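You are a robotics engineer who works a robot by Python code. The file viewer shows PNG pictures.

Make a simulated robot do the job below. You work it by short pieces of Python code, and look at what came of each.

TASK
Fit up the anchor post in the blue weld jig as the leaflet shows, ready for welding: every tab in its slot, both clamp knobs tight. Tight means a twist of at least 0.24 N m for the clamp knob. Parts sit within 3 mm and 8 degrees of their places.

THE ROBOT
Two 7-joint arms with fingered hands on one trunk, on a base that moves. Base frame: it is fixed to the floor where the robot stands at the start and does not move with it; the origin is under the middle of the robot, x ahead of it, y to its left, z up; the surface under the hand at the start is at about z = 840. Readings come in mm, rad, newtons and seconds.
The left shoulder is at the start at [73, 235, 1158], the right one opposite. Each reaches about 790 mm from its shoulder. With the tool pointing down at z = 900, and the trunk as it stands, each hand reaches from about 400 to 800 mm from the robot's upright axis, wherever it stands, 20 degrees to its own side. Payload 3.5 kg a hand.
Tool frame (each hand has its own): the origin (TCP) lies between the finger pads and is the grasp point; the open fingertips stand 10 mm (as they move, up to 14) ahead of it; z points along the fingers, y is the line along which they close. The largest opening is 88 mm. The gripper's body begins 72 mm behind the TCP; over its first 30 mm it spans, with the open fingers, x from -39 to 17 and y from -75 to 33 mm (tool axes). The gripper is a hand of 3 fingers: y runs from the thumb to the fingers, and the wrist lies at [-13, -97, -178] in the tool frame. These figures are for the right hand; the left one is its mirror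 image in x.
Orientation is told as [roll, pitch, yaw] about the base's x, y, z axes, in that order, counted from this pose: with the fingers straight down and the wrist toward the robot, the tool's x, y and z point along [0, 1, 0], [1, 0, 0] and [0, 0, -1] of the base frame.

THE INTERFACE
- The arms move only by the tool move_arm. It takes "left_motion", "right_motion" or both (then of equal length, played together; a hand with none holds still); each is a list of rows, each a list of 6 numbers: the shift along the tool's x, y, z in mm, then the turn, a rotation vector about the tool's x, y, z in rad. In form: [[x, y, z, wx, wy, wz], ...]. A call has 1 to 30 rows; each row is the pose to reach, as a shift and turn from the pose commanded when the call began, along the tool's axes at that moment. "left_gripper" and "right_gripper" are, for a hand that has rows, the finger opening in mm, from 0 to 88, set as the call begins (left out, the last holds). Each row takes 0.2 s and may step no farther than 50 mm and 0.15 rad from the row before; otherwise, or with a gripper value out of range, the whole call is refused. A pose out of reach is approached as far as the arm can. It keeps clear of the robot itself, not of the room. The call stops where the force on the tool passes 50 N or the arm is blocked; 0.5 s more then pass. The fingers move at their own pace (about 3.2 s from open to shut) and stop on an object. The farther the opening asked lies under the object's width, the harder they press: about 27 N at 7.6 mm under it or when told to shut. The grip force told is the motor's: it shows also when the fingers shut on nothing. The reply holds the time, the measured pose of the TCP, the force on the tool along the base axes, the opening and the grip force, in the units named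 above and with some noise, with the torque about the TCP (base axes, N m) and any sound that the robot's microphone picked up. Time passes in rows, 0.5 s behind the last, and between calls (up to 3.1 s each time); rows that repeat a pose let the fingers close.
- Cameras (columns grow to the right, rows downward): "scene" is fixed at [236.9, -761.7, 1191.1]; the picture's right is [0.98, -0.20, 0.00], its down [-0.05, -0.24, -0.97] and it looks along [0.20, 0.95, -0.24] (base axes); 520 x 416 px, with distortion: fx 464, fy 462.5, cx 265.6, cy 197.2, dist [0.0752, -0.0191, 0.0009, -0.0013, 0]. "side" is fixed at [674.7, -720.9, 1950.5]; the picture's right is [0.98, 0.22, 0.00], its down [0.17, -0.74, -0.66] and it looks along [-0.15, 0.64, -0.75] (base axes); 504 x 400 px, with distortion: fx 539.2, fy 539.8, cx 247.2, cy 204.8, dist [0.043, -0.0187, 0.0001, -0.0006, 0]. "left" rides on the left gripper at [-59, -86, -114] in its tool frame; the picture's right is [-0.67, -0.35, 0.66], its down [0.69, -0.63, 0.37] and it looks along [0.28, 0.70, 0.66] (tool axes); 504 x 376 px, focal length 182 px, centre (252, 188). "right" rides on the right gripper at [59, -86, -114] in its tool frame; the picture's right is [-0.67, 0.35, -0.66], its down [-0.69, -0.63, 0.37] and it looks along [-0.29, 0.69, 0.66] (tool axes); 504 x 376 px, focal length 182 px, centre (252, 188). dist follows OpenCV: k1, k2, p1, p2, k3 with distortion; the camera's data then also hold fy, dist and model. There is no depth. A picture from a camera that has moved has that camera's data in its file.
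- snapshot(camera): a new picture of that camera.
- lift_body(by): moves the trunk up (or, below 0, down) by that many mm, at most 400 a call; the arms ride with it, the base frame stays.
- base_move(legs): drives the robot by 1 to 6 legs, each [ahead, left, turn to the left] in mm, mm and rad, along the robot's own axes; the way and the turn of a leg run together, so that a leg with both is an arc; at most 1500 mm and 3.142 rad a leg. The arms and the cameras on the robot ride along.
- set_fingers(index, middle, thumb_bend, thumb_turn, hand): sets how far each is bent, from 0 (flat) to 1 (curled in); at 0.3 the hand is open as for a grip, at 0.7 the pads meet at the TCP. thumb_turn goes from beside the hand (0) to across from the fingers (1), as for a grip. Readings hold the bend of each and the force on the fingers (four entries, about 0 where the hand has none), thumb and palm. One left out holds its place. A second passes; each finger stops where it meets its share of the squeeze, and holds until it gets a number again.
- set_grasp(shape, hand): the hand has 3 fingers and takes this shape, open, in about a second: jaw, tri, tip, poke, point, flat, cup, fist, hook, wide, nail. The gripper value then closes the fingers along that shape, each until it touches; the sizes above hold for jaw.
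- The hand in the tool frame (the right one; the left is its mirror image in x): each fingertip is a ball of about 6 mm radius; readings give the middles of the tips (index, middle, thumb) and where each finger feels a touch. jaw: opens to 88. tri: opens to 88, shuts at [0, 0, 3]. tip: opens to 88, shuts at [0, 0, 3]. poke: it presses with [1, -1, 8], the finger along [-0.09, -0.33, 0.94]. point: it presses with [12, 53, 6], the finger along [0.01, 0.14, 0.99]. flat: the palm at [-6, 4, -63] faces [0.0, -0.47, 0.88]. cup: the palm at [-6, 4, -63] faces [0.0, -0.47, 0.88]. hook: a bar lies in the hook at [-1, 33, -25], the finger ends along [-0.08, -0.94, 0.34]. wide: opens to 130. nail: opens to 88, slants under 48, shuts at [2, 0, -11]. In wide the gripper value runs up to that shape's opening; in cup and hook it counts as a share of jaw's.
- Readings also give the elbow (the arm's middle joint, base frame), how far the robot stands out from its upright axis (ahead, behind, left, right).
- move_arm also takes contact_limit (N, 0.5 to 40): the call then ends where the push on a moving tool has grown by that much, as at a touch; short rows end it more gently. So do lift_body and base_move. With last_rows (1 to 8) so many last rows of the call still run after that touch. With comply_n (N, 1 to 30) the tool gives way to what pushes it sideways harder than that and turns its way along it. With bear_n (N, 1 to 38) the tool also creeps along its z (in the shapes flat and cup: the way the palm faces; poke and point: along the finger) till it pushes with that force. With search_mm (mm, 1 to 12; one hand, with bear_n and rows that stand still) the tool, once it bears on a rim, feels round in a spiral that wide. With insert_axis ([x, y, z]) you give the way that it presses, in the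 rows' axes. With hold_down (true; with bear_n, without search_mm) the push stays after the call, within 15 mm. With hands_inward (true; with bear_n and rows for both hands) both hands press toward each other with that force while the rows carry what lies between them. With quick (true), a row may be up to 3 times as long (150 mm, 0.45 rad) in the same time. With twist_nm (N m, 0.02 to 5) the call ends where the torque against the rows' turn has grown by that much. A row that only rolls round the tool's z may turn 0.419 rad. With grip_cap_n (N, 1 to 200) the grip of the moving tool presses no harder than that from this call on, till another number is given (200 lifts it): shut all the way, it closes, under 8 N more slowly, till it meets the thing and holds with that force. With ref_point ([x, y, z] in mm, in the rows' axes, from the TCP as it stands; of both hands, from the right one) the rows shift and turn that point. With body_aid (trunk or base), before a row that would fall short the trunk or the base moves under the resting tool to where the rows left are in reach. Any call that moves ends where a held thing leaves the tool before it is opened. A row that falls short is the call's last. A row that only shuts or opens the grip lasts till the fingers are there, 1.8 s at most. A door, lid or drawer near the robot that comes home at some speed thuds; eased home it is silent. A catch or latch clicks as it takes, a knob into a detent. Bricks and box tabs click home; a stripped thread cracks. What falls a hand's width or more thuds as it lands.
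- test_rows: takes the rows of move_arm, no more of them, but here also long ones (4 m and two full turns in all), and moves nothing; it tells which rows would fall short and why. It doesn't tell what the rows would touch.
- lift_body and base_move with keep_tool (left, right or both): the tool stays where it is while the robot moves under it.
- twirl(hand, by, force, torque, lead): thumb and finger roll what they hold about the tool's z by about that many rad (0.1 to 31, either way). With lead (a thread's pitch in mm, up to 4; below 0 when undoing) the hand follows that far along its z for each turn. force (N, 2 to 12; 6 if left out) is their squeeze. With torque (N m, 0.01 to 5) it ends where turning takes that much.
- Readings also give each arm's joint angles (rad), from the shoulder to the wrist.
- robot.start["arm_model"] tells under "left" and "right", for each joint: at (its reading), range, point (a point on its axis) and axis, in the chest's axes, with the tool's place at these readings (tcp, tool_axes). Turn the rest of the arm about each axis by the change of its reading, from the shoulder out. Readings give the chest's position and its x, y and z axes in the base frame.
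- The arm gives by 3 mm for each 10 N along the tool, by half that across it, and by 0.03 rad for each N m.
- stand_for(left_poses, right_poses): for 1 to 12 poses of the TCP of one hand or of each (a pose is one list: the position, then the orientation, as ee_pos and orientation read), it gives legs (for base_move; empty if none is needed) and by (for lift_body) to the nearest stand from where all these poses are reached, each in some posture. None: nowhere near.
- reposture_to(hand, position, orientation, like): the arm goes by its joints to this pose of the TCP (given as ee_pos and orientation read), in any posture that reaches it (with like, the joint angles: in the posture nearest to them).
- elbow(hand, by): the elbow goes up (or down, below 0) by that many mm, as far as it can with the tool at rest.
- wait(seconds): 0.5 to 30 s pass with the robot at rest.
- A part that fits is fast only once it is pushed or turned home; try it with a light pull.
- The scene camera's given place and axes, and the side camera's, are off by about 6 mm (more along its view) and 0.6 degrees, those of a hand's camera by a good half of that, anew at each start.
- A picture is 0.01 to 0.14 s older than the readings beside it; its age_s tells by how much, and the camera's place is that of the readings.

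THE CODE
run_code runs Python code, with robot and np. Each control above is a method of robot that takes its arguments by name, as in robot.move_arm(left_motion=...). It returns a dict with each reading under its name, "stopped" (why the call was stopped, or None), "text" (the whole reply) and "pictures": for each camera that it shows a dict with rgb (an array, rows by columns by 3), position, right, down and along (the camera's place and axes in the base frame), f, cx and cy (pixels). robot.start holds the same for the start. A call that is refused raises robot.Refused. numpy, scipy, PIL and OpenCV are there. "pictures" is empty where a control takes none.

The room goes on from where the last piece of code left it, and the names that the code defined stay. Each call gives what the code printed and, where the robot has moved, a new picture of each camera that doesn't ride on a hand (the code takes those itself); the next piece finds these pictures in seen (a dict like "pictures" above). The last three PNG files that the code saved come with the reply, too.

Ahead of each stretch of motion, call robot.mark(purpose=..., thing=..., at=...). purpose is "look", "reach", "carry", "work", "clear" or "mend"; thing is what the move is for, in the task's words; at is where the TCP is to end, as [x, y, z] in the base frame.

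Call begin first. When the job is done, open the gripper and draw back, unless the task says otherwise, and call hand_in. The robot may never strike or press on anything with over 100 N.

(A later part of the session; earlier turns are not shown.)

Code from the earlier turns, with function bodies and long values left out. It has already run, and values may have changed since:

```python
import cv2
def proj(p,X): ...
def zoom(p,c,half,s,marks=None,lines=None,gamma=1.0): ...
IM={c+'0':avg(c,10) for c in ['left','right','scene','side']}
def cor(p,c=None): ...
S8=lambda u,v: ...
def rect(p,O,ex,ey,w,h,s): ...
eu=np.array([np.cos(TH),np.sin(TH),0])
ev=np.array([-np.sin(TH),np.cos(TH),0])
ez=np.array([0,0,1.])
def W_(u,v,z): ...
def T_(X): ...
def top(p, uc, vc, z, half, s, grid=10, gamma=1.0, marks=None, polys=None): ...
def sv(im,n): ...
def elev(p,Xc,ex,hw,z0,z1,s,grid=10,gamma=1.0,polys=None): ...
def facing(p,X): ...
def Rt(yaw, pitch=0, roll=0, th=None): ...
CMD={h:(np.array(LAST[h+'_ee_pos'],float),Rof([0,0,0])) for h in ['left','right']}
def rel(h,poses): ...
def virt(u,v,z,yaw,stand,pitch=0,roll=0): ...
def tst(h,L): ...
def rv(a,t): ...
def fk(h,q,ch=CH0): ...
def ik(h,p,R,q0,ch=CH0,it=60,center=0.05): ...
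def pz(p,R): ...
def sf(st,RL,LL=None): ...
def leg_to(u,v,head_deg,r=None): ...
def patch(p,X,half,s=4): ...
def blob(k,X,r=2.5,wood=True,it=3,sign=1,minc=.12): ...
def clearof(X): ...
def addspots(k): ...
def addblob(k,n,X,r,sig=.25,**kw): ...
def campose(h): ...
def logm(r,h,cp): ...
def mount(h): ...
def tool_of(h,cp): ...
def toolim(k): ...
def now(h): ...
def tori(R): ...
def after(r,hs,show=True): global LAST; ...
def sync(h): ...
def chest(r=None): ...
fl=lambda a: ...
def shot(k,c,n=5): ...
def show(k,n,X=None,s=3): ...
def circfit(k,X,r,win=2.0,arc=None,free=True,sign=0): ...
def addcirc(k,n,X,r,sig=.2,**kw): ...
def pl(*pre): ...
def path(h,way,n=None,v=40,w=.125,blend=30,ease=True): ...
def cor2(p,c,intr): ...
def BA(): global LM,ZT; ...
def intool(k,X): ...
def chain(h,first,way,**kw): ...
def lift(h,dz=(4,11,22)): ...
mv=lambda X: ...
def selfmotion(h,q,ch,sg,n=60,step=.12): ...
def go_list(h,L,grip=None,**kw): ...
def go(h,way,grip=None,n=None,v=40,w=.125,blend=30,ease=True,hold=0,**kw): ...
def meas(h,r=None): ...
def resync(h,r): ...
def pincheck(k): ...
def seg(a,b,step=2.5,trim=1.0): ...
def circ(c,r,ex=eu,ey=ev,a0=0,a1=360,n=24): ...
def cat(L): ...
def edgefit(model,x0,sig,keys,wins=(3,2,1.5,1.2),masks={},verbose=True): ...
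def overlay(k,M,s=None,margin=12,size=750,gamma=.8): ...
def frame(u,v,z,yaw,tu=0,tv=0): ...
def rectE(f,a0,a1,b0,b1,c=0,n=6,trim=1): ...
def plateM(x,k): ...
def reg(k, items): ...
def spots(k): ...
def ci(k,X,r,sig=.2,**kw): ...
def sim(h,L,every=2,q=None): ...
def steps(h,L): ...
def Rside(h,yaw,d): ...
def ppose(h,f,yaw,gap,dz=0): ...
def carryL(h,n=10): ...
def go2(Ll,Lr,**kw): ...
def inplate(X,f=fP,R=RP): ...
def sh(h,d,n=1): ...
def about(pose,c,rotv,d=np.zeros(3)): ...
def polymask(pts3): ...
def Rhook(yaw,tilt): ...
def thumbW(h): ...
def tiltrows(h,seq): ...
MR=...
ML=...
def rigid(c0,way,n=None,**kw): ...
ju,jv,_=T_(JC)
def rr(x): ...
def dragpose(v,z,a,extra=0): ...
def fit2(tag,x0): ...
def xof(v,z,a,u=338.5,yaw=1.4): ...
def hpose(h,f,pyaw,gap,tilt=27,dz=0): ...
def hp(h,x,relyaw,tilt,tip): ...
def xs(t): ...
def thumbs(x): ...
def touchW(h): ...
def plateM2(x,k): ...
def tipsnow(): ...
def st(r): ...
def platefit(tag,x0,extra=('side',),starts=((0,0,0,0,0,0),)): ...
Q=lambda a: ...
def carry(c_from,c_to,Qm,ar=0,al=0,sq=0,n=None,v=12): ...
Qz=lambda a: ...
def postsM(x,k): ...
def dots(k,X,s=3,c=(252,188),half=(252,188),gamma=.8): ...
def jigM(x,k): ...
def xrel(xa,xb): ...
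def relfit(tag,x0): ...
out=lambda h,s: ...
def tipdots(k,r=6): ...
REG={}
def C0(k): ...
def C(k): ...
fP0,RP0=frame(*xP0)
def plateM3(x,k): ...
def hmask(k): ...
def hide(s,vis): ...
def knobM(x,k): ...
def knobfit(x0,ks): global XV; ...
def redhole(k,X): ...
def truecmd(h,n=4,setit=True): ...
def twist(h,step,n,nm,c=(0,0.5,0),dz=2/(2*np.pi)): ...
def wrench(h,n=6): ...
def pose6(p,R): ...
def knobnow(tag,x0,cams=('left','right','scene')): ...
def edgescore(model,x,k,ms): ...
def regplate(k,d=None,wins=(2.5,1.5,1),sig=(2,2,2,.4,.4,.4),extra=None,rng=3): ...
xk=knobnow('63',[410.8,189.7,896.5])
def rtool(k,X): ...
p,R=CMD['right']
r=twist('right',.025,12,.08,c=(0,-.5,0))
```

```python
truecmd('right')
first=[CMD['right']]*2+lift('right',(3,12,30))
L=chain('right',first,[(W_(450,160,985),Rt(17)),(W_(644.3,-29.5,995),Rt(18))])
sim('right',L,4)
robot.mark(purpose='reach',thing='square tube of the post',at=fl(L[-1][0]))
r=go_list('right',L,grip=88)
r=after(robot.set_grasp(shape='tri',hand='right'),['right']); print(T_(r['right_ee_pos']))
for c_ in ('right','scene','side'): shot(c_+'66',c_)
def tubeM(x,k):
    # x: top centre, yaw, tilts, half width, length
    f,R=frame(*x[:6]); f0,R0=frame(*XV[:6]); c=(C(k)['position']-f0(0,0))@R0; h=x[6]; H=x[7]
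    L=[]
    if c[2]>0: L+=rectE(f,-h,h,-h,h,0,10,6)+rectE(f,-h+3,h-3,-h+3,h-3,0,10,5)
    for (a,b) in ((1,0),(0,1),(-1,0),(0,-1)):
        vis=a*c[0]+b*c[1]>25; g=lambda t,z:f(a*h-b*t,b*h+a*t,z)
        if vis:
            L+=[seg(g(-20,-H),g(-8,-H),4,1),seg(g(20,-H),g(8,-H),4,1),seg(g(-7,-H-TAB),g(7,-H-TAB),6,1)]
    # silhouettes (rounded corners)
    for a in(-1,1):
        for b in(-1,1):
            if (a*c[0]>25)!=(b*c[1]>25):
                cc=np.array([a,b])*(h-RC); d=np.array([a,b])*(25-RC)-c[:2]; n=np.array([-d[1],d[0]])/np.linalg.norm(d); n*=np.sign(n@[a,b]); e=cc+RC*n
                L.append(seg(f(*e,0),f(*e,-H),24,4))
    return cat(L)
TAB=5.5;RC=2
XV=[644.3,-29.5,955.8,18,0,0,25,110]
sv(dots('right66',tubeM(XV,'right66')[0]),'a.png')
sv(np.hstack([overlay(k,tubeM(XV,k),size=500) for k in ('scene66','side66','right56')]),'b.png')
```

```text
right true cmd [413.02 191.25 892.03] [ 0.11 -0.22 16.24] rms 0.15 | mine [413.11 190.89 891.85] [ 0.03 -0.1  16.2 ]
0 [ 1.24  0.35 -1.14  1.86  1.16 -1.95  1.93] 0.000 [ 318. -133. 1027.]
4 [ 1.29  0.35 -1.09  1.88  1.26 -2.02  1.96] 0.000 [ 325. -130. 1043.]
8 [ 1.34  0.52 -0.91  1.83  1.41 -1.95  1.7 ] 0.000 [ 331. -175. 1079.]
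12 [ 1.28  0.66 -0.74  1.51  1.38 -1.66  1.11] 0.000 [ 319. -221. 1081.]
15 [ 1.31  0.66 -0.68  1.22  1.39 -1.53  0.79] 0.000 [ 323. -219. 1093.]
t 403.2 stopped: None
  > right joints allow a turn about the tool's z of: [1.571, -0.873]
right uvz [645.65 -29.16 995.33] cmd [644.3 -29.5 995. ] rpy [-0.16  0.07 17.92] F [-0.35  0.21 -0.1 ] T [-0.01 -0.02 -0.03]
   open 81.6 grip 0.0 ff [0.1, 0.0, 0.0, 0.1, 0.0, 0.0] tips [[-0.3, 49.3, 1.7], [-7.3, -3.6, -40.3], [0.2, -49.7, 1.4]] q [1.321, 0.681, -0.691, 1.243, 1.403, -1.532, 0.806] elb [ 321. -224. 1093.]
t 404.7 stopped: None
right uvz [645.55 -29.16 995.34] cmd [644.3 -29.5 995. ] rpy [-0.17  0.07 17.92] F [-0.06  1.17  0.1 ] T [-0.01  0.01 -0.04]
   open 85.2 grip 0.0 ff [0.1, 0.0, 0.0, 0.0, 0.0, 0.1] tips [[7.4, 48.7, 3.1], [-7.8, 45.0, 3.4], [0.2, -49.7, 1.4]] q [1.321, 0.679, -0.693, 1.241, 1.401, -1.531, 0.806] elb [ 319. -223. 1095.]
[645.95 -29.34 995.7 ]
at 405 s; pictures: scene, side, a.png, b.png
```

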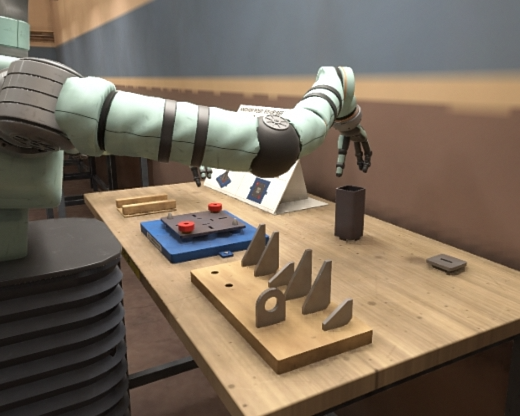

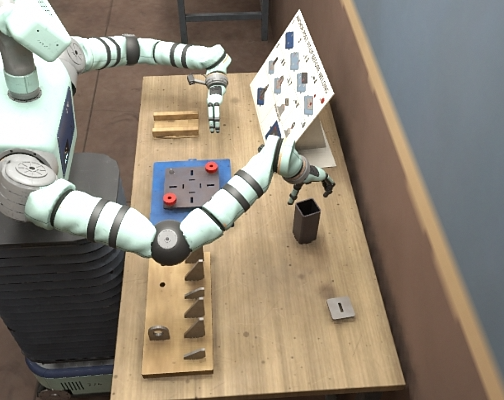

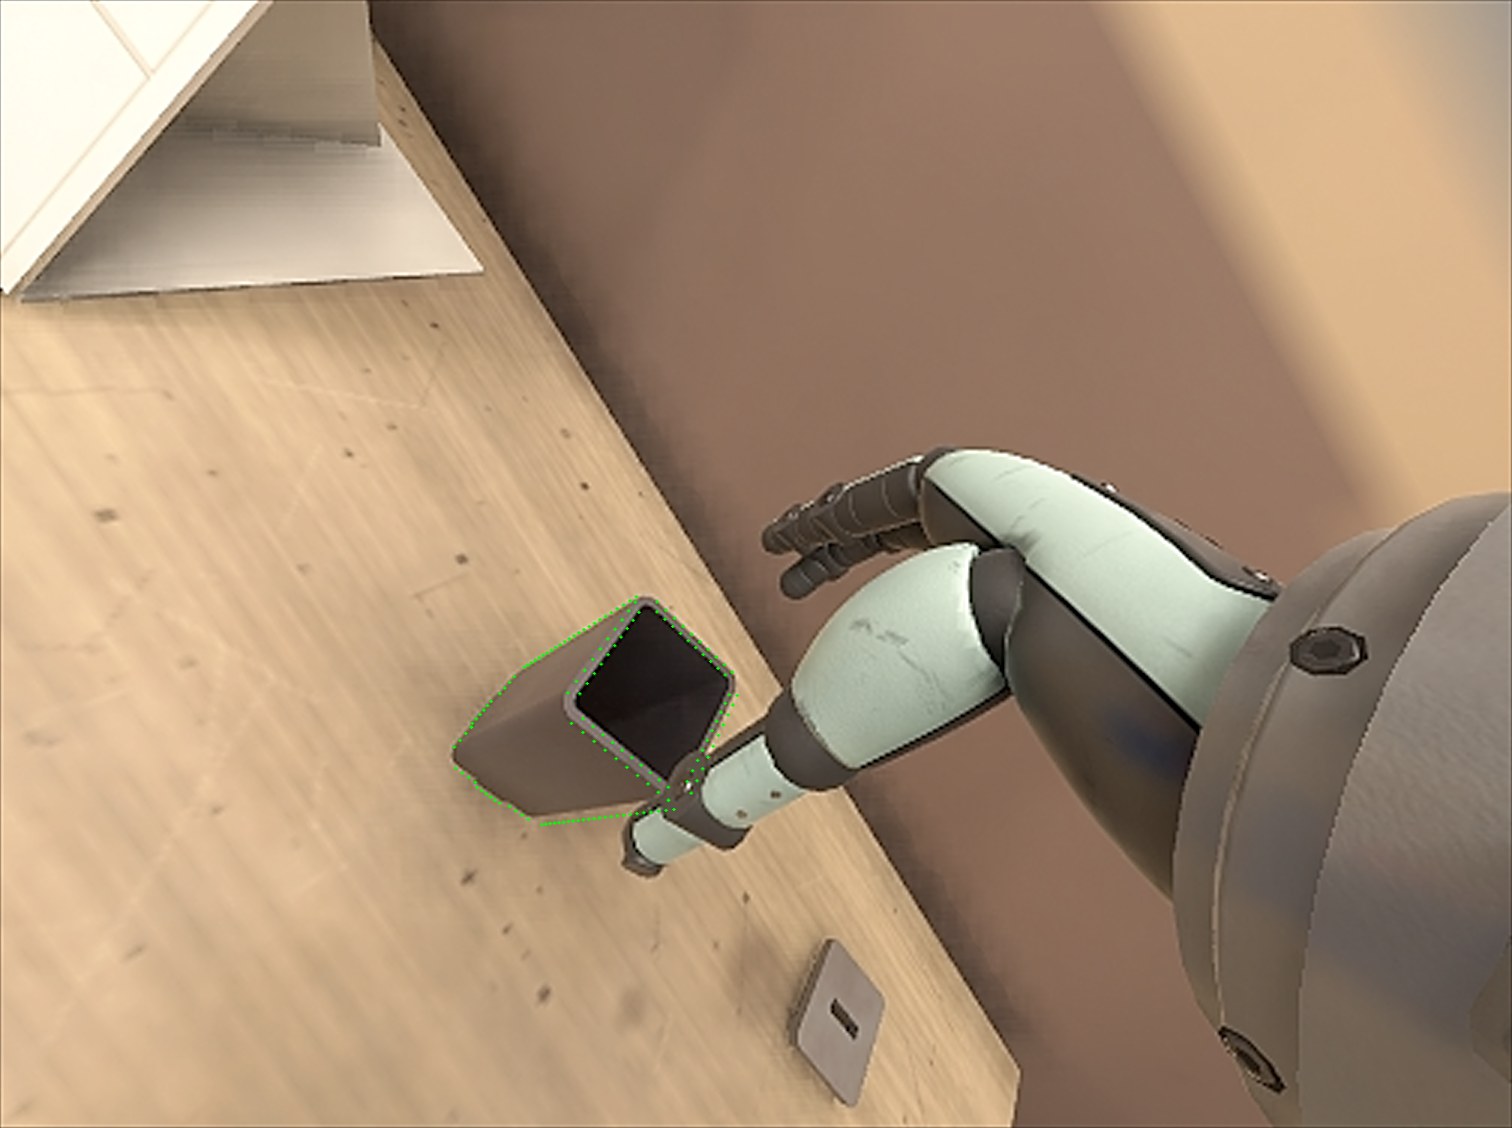

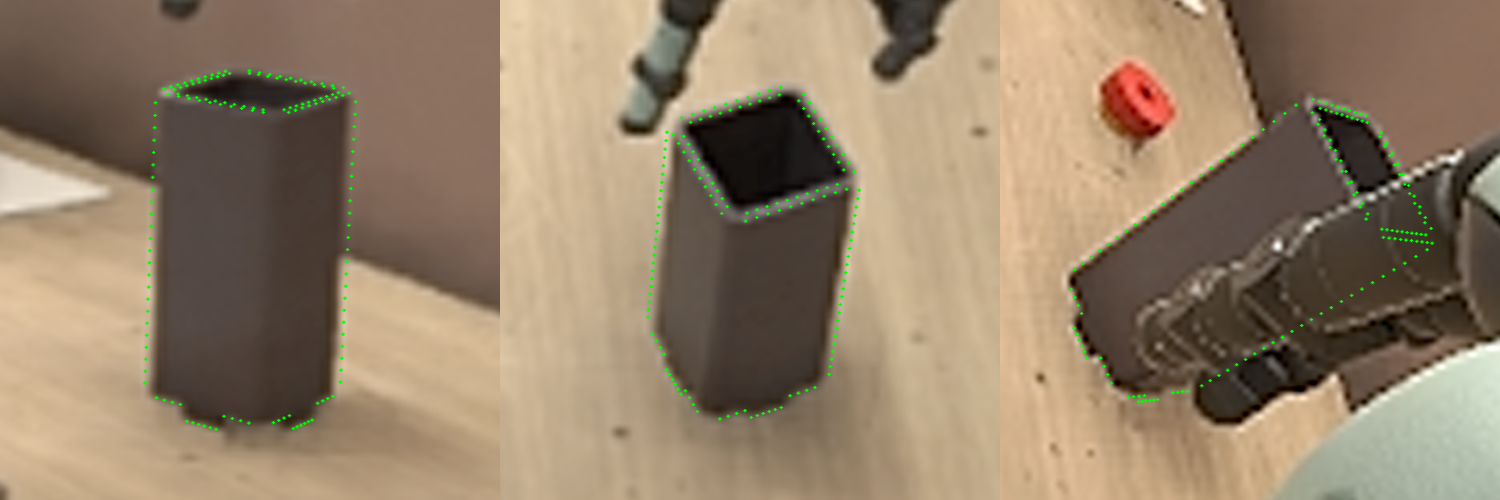

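```python
def tubeM2(x,k):
    global RC
    RC=x[8]; return tubeM(x,k)
MR2=MR|polymask([(620,870),(625,815),(680,750),(780,690),(850,770),(740,850)])
x=edgefit(tubeM2,XV+[5.5],[3,3,1,3,.2,.2,.2,1,1],['right66'],masks={'right66':MR2}); xt=x
x=edgefit(tubeM2,XV+[5.5],[3,3,1,3,.2,.2,.2,1,1],['scene66','side66'])
print(intool('right66',W_(*xt[:3])))
sv(overlay('right66',tubeM2(xt,'right66')),'a.png')
```

```text
fit [644.54 -28.42 955.68  17.69   0.01  -0.07  24.62 109.85   6.28] sd [0.61 0.2  0.91 0.24 0.07 0.13 0.17 0.9  0.38] n [106] med px 0.09
fit [644.86 -28.82 955.35  17.95  -0.84   0.47  23.14 109.99   0.92] sd [0.22 0.34 0.16 0.55 0.24 0.17 0.2  0.27 0.77] n [149, 155] med px 0.19
[ 1.13 -0.68 39.66]
at 405 s; pictures: a.png
```

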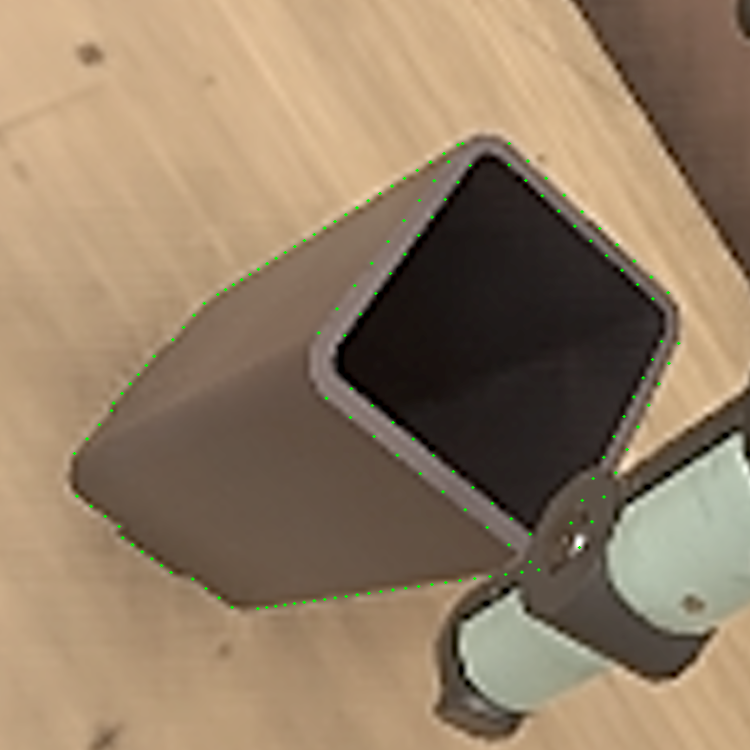

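```python
RC=6; p,R=CMD['right']; tgt=p+R@np.array([.6,.2,39.7+16])
robot.mark(purpose='reach',thing='square tube of the post',at=fl(tgt))
r=go('right',[(tgt,Rt(17.8))],grip=64,n=5,grip_cap_n=15)
shot('right67','right')
XV=list(xt[:8]); x=edgefit(tubeM2,xt,[3,3,1,3,.2,.2,.02,.1,.1],['right67'],masks={'right67':MR}); d=intool('right67',W_(*x[:3])); print(d)
if abs(d[0])<3 and abs(d[1]+1)<3:
    r=go_list('right',[(CMD['right'][0]+CMD['right'][1]@np.array([d[0]-.5,d[1]+1,0])*.7,CMD['right'][1])]*3,grip=0,grip_cap_n=15)
shot('right68','right'); sv(dots('right68',tipdots('right68'),6,(230,230),(90,75)),'a.png')
```

```text
t 406.8 stopped: None
  > right joints allow a turn about the tool's z of: [1.571, -0.873]
right uvz [643.79 -28.19 939.11] cmd [644.3  -28.87 939.3 ] rpy [-0.26 -0.06 17.94] F [ 0.49  0.58 -0.6 ] T [ 0.01 -0.01 -0.06]
   open 65.4 grip 0.1 ff [0.1, 0.0, 0.1, 0.0, 0.0, 0.1] tips [[7.3, 37.5, 3.6], [-7.8, 37.2, 1.7], [-0.5, -39.5, 3.0]] q [1.225, 0.651, -0.716, 1.243, 1.299, -1.412, 0.77] elb [ 316. -221. 1065.]
fit [644.5  -27.6  956.05  17.75  -0.05  -0.36  24.62 109.84   6.26] sd [0.35 0.11 0.47 0.25 0.07 0.16 0.02 0.1  0.1 ] n [80] med px 0.07
[  0.27   0.88 -16.94]
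t 407.8 stopped: None
  > left_mean force: [-0.14, -0.21, -0.17]
  > right_mean force: [-0.05, 0.45, 0.09]
  > right_touch: [[6.8, 24.3, 4.0], [-6.4, 23.6, 3.8], [0.6, -26.2, 3.0]]
  > right joints allow a turn about the tool's z of: [1.571, -0.873]
right uvz [644.36 -28.3  939.91] cmd [645.61 -28.62 939.3 ] rpy [-0.16  0.01 17.98] F [ 0.96 -0.29 -0.4 ] T [ 0.04 -0.02  0.03]
   open 48.0 grip 1.8 ff [0.6, 1.6, 0.0, 0.1, 1.4, 0.1] tips [[6.7, 29.1, 3.5], [-6.6, 27.6, 3.7], [0.0, -32.3, 2.9]] q [1.23, 0.648, -0.716, 1.23, 1.299, -1.41, 0.763] elb [ 317. -222. 1066.]
at 408 s; pictures: scene, side, a.png
```

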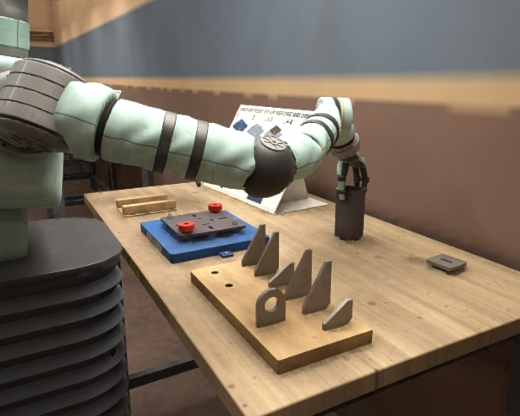

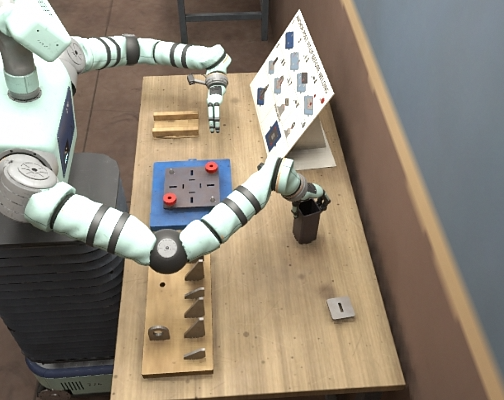

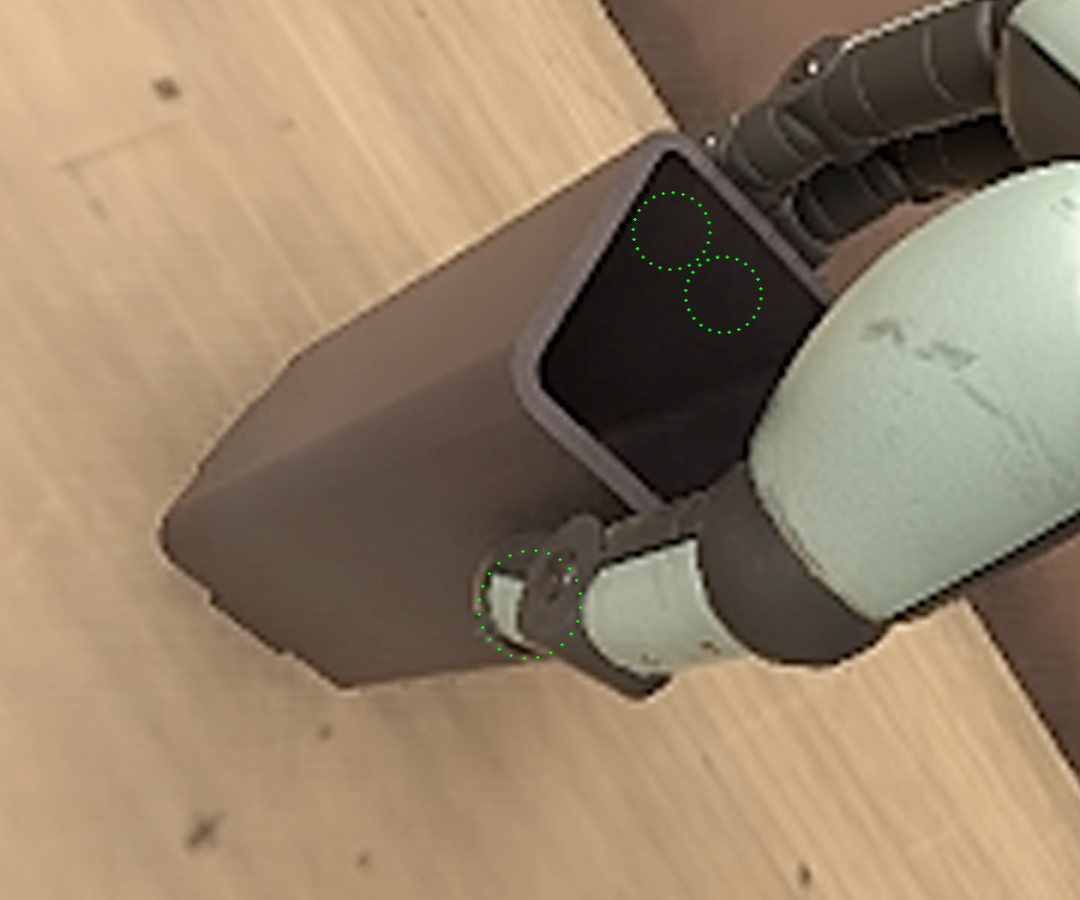

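```python
robot.mark(purpose='carry',thing='square tube of the post',at=fl(W_(ju,jv,984)))
r=go_list('right',[CMD['right']]+lift('right',(2,7,15,26)))
shot('right69','right')
XV=list(xt[:8]+np.r_[0,0,26,0,0,0,0,0]); x=edgefit(tubeM2,XV+[6.26],[3,3,3,3,2,2,.02,.1,.1],['right69'],masks={'right69':MR}); d=intool('right69',W_(*x[:3])); print(d)
sv(overlay('right69',tubeM2(x,'right69')),'a.png')
L=path('right',[(W_(625,-20,1018),Rt(22)),(W_(ju+10,jv-5,1018),Rt(88)),(W_(ju,jv+1,985),Rt(90))],v=30,w=.11)
sim('right',L,4)
```

```text
t 409.2 stopped: None
  > right_touch: [[7.2, 25.1, 3.7], [-6.8, 24.0, 3.7], [0.0, -26.4, 3.0]]
  > right joints allow a turn about the tool's z of: [1.571, -0.873]
right uvz [644.46 -28.29 966.4 ] cmd [645.61 -28.62 965.3 ] rpy [-0.15  0.   17.88] F [-0.23  0.28 -5.6 ] T [0.02 0.   0.01]
   open 43.0 grip 14.9 ff [7.4, 7.6, 0.0, 0.0, 15.0, 0.0] tips [[6.9, 26.7, 2.7], [-7.7, 27.0, 3.6], [0.1, -30.7, 2.7]] q [1.267, 0.667, -0.702, 1.251, 1.346, -1.473, 0.792] elb [ 319. -225. 1079.]
fit [643.43 -27.82 982.62  18.02   0.5   -0.42  24.62 109.85   6.26] sd [0.32 0.12 0.49 0.24 0.07 0.15 0.02 0.1  0.1 ] n [90] med px 0.09
[  0.72  -0.84 -16.22]
0 [ 1.28  0.66 -0.7   1.24  1.37 -1.48  0.78] 0.000 [ 320. -221. 1082.]
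4 [ 1.27  0.74 -0.66  1.52  1.59 -1.62  0.75] 0.000 [ 313. -244. 1090.]
8 [ 1.21  0.75 -0.65  1.8   1.78 -1.66  0.6 ] 0.000 [ 306. -250. 1076.]
12 [ 1.23  0.66 -0.69  1.98  1.95 -1.69  0.47] 0.000 [ 314. -226. 1067.]
15 [ 1.16  0.6  -0.74  2.02  1.9  -1.68  0.4 ] 0.000 [ 309. -214. 1040.]
at 409 s; pictures: scene, side, a.png
```

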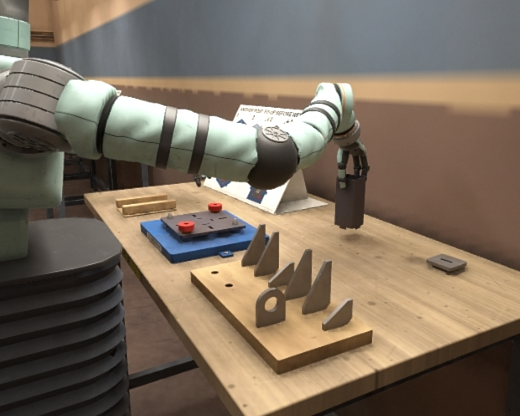

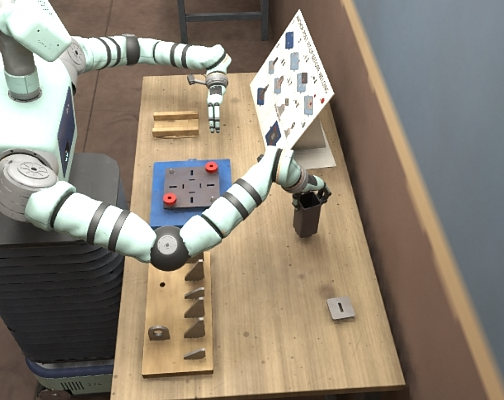

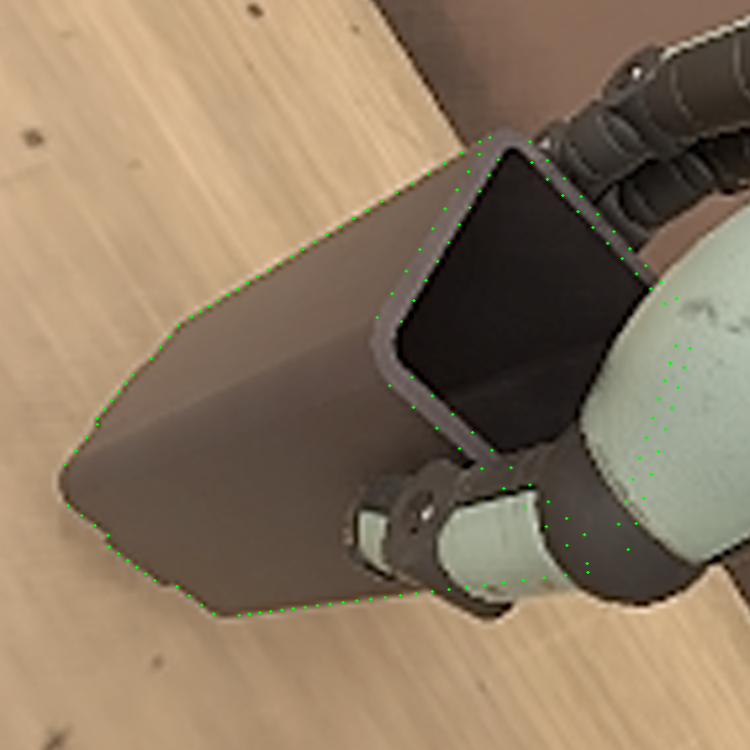

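```python
r=go_list('right',L); print(T_(r['right_ee_pos']))
def tubeB(x,k):
    # x: bottom centre (shoulder), yaw, tilts, half width
    f,R=frame(*x[:6]); return tubeM(np.r_[T_(f(0,0,110)),x[3:7],110],k)
def hullmask(k,X,dil=3):
    Hh,Ww=IM[k]['rgb'].shape[:2]; m=np.zeros((Hh,Ww),np.uint8); cv2.fillConvexPoly(m,cv2.convexHull(proj(C(k),np.array(X)).round().astype(np.int32)),1); return cv2.dilate(m,np.ones((dil,dil),np.uint8))>0
def box(f,a0,a1,b0,b1,c0,c1): return [f(a,b,c) for a in(a0,a1) for b in(b0,b1) for c in(c0,c1)]
def tubenow(tag,z,cams=('right','left','scene'),new=True):
    global XV,RC
    RC=6; ks=[c_+tag for c_ in cams]; XV=[ju,jv,z+110,0,0,0,25,110]
    for c_,k in zip(cams,ks):
        if new: shot(k,c_)
        regplate(k,extra=hullmask(k,box(frame(*XV[:6])[0],-24,24,-24,24,0,-113)),**({'wins':(2,1.2,1)} if c_[0]=='s' else {}))
    x=edgefit(tubeB,[ju,jv,z,0,0,0,24.8],[3,3,2,3,2,2,.2],ks,masks={'right'+tag:MR,'left'+tag:ML})
    sv(np.hstack([overlay(k,cat([tubeB(x,k)]+sum([rectE(fP0,s*23.5-1.8,s*23.5+1.8,-8.3,8.3,0,(2,6))+rectE(fP0,-8.3,8.3,s*23.5-1.8,s*23.5+1.8,0,(6,2)) for s in(-1,1)],[])),size=600,gamma=.6) for k in ks]),'a.png'); return x
xt=tubenow('70',891.5)
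```

```text
t 413.0 stopped: None
  > right_touch: [[7.6, 23.8, 2.7], [-6.6, 24.0, 3.2], [0.7, -26.3, 2.9]]
  > right joints allow a turn about the tool's z of: [2.443, -1.396]
right uvz [355.45 137.13 988.53] cmd [355.79 135.37 985.  ] rpy [ 0.13  0.26 89.93] F [-0.92  0.07 -6.1 ] T [-0.   -0.01 -0.03]
   open 42.7 grip 14.6 ff [6.6, 7.7, 0.0, 0.0, 14.2, 0.0] tips [[6.9, 26.7, 2.7], [-7.7, 27.0, 3.6], [1.0, -30.8, 2.7]] q [1.168, 0.595, -0.738, 2.03, 1.906, -1.686, 0.417] elb [ 310. -215. 1042.]
[354.88 137.76 988.4 ]
fit [355.64 136.81 878.83  -0.23  -0.76   0.64] sd [0.07 0.06 0.16 0.07 0.13 0.12] n [143] med px 0.18
fit [354.66 133.11 878.02  -0.34   0.18   0.2 ] sd [0.09 0.37 0.14 0.09 0.1  0.08] n [176] med px 0.13
fit [355.64 133.63 877.67  -0.04  -0.11   0.07] sd [0.6  1.69 0.57 0.18 0.09 0.09] n [170] med px 0.12
fit [354.7  134.55 893.18  -1.56   0.51  -0.4   24.87] sd [0.12 0.18 0.15 0.28 0.19 0.08 0.05] n [81, 61, 79] med px 0.22
at 413 s; pictures: scene, side, a.png
```

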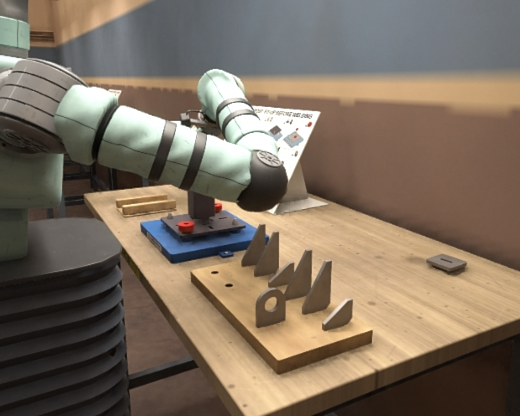

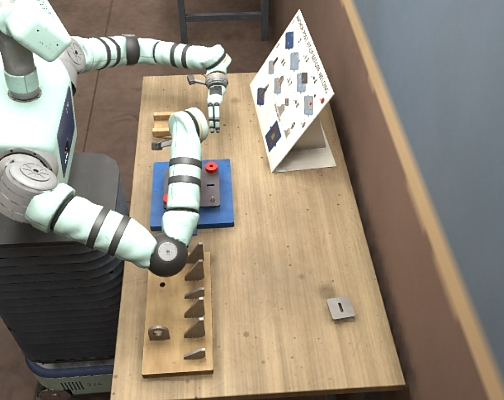

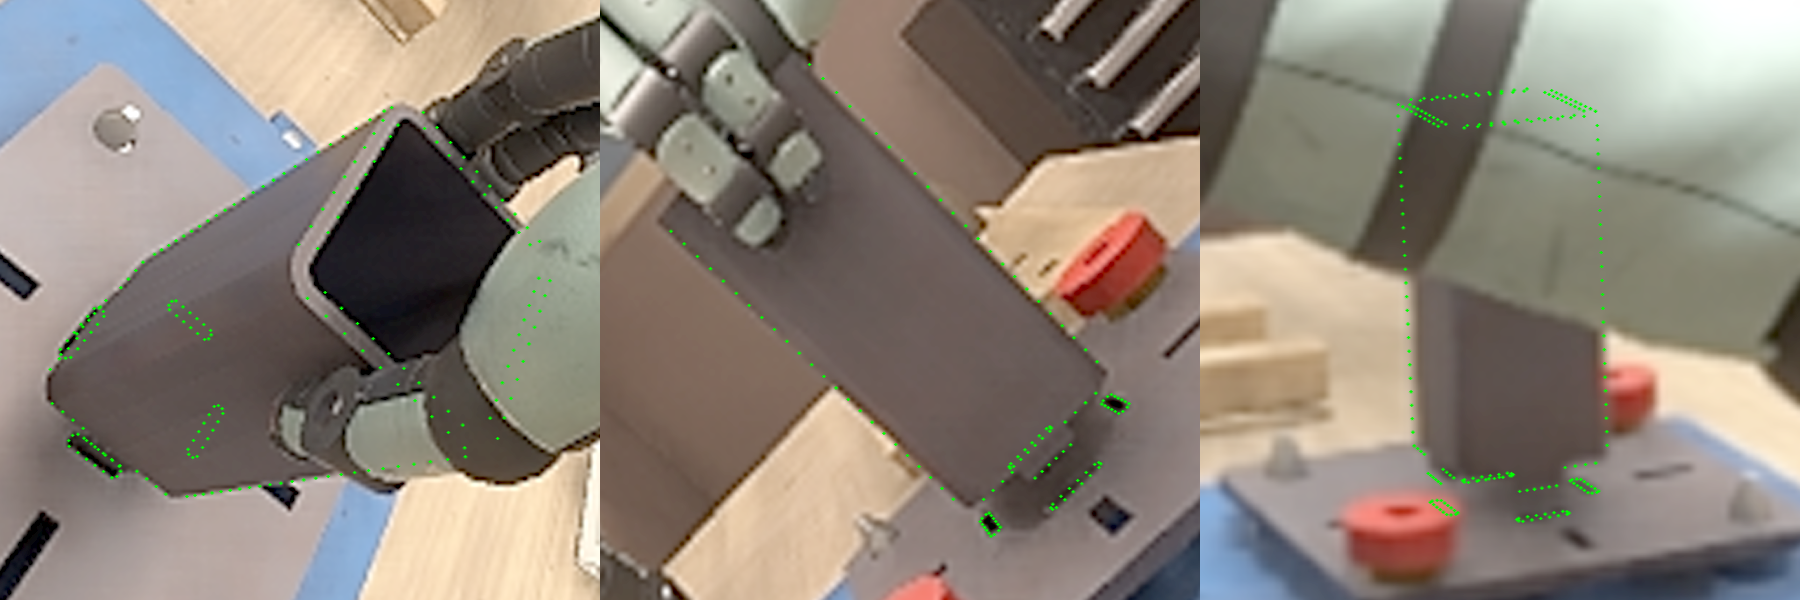

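```python
MRt=MR|polymask([(655,770),(680,725),(790,690),(800,640),(900,640),(860,790),(740,815)])
for ks in (['right70'],['right70','left70']):
    x=edgefit(tubeB,[354.7,134.5,893,0,0,0,24.8],[3,3,1,3,2,2,.2],ks,masks={'right70':MRt,'left70':ML},wins=(2,1.5,1))
sv(np.hstack([zoom(IM[k],(225,222),(65,55),6,gamma=.7)[0] for k in ('right69','right70')]),'a.png')
sv(np.hstack([top(C('right70'),ju,jv,x[2]+110,40,8,gamma=.7),top(C('right70'),ju,jv,x[2],40,8,gamma=.7)]),'b.png')
```

```text
fit [354.41 134.1  893.23  -0.66   0.8   -0.45  24.66] sd [0.31 0.44 0.91 0.31 0.37 0.11 0.16] n [75] med px 0.08
fit [353.81 133.34 893.35  -3.45  -1.12   0.09  24.85] sd [0.14 0.21 0.22 0.33 0.34 0.08 0.05] n [75, 61] med px 0.11
at 413 s; pictures: a.png, b.png
```

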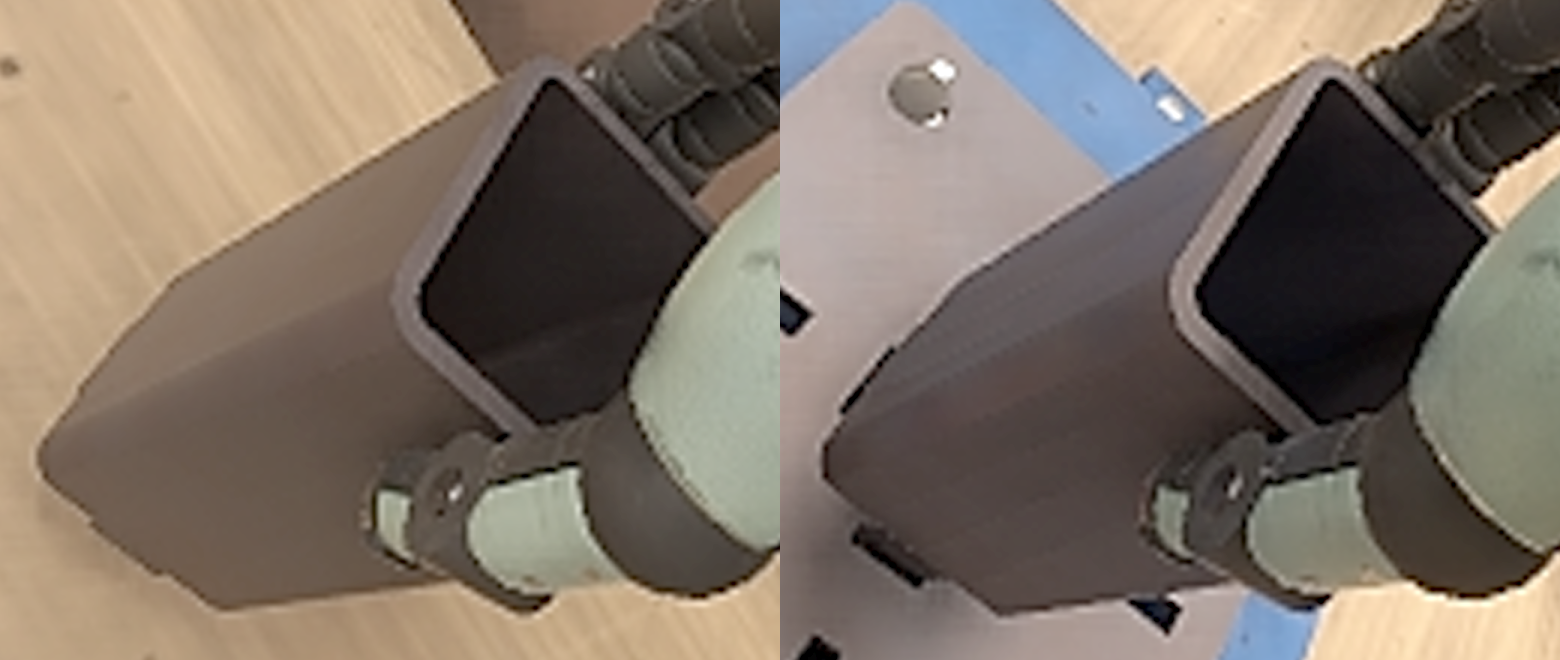

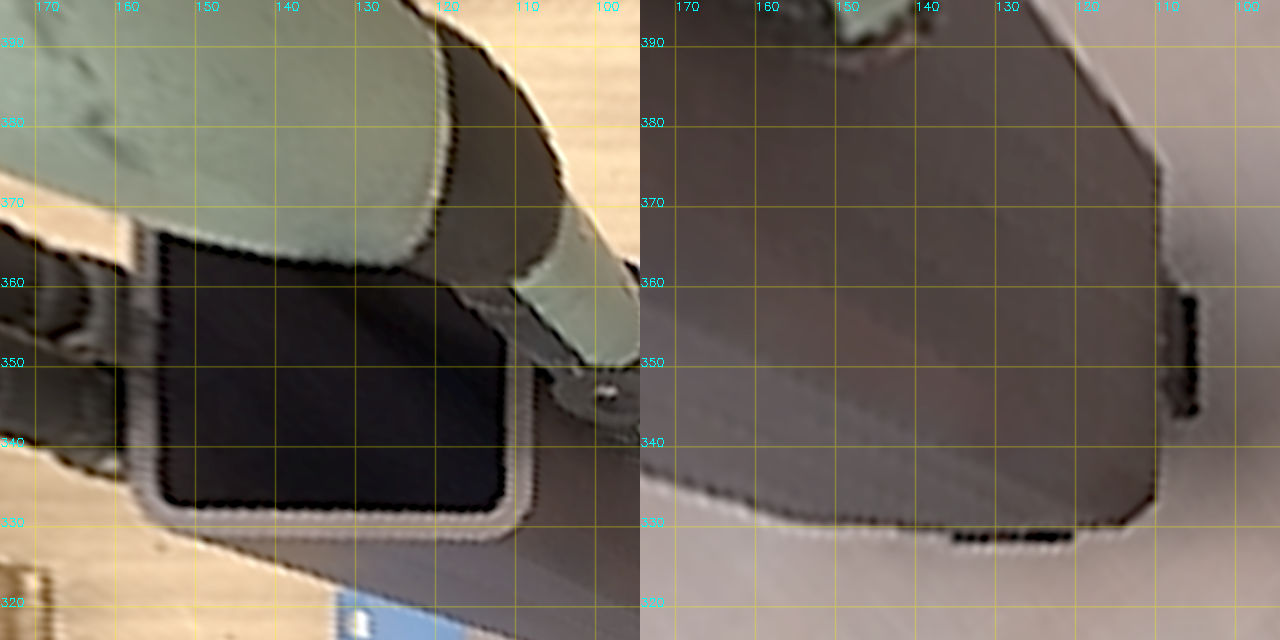

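```python
p,R=CMD['right']; d=1.25*eu+.2*ev; R2=Qz(.6)@R
L=[(p+d-z*ez,R2) for z in (2.5,5.5,7.5,9,10.3,11.6,13,14.3,15.6,17)]
robot.mark(purpose='carry',thing='square tube of the post',at=fl(L[-2][0]))
r=go_list('right',L,contact_limit=4); print(T_(r['right_ee_pos']))
xt=tubenow('71',893.2-(988.45-r['right_ee_pos'][2]))
print(edgefit(tubeB,np.r_[xt[:3],0,0,0,24.8],[3,3,.5,3,2,2,.2],['right71'],masks={'right71':MRt},wins=(2,1.5,1)))
```

```text
t 415.8 stopped: stopped in row 10 (right hand): the force on the tool changed by as much as was asked; the commanded pose now lies on the row's line, as far along as the tool got
  > right_touch: [[7.6, 24.0, 3.0], [-7.7, 23.8, 2.2], [1.1, -26.2, 2.8]]
  > right joints allow a turn about the tool's z of: [1.745, -1.396]
  > stopped in row 10 (right hand): the force on the tool changed by as much as was asked; the commanded pose now lies on the row's line, as far along as the tool got
right uvz [357.1  137.31 972.59] cmd [357.08 136.72 973.23] rpy [ 0.15  0.06 90.87] F [ 0.12  0.07 -4.1 ] T [-0.01  0.    0.  ]
   open 42.2 grip 14.7 ff [6.7, 7.9, 0.0, 0.0, 14.4, 0.0] tips [[6.9, 26.7, 2.7], [-7.7, 27.0, 3.6], [1.0, -30.8, 2.7]] q [1.127, 0.586, -0.745, 2.018, 1.876, -1.672, 0.363] elb [ 305. -217. 1029.]
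[357.11 136.14 971.4 ]
fit [355.39 137.61 878.21  -0.22  -0.53   0.5 ] sd [0.08 0.05 0.15 0.06 0.13 0.12] n [127] med px 0.13
fit [354.56 133.04 877.9   -0.39   0.21   0.25] sd [0.11 0.38 0.14 0.09 0.1  0.08] n [147] med px 0.16
fit [355.57 132.52 878.2   -0.25  -0.06  -0.27] sd [0.84 2.49 0.83 0.21 0.12 0.16] n [125] med px 0.14
fit [356.1  134.21 877.8   -0.32   0.36   0.12  24.79] sd [0.09 0.14 0.1  0.22 0.17 0.06 0.04] n [86, 118, 61] med px 0.2
fit [356.04 134.01 877.84   0.3    0.53   0.04  24.69] sd [0.19 0.27 0.48 0.29 0.29 0.08 0.11] n [77] med px 0.1
[356.04 134.01 877.84   0.3    0.53   0.04  24.69]
at 416 s; pictures: scene, side, a.png
```

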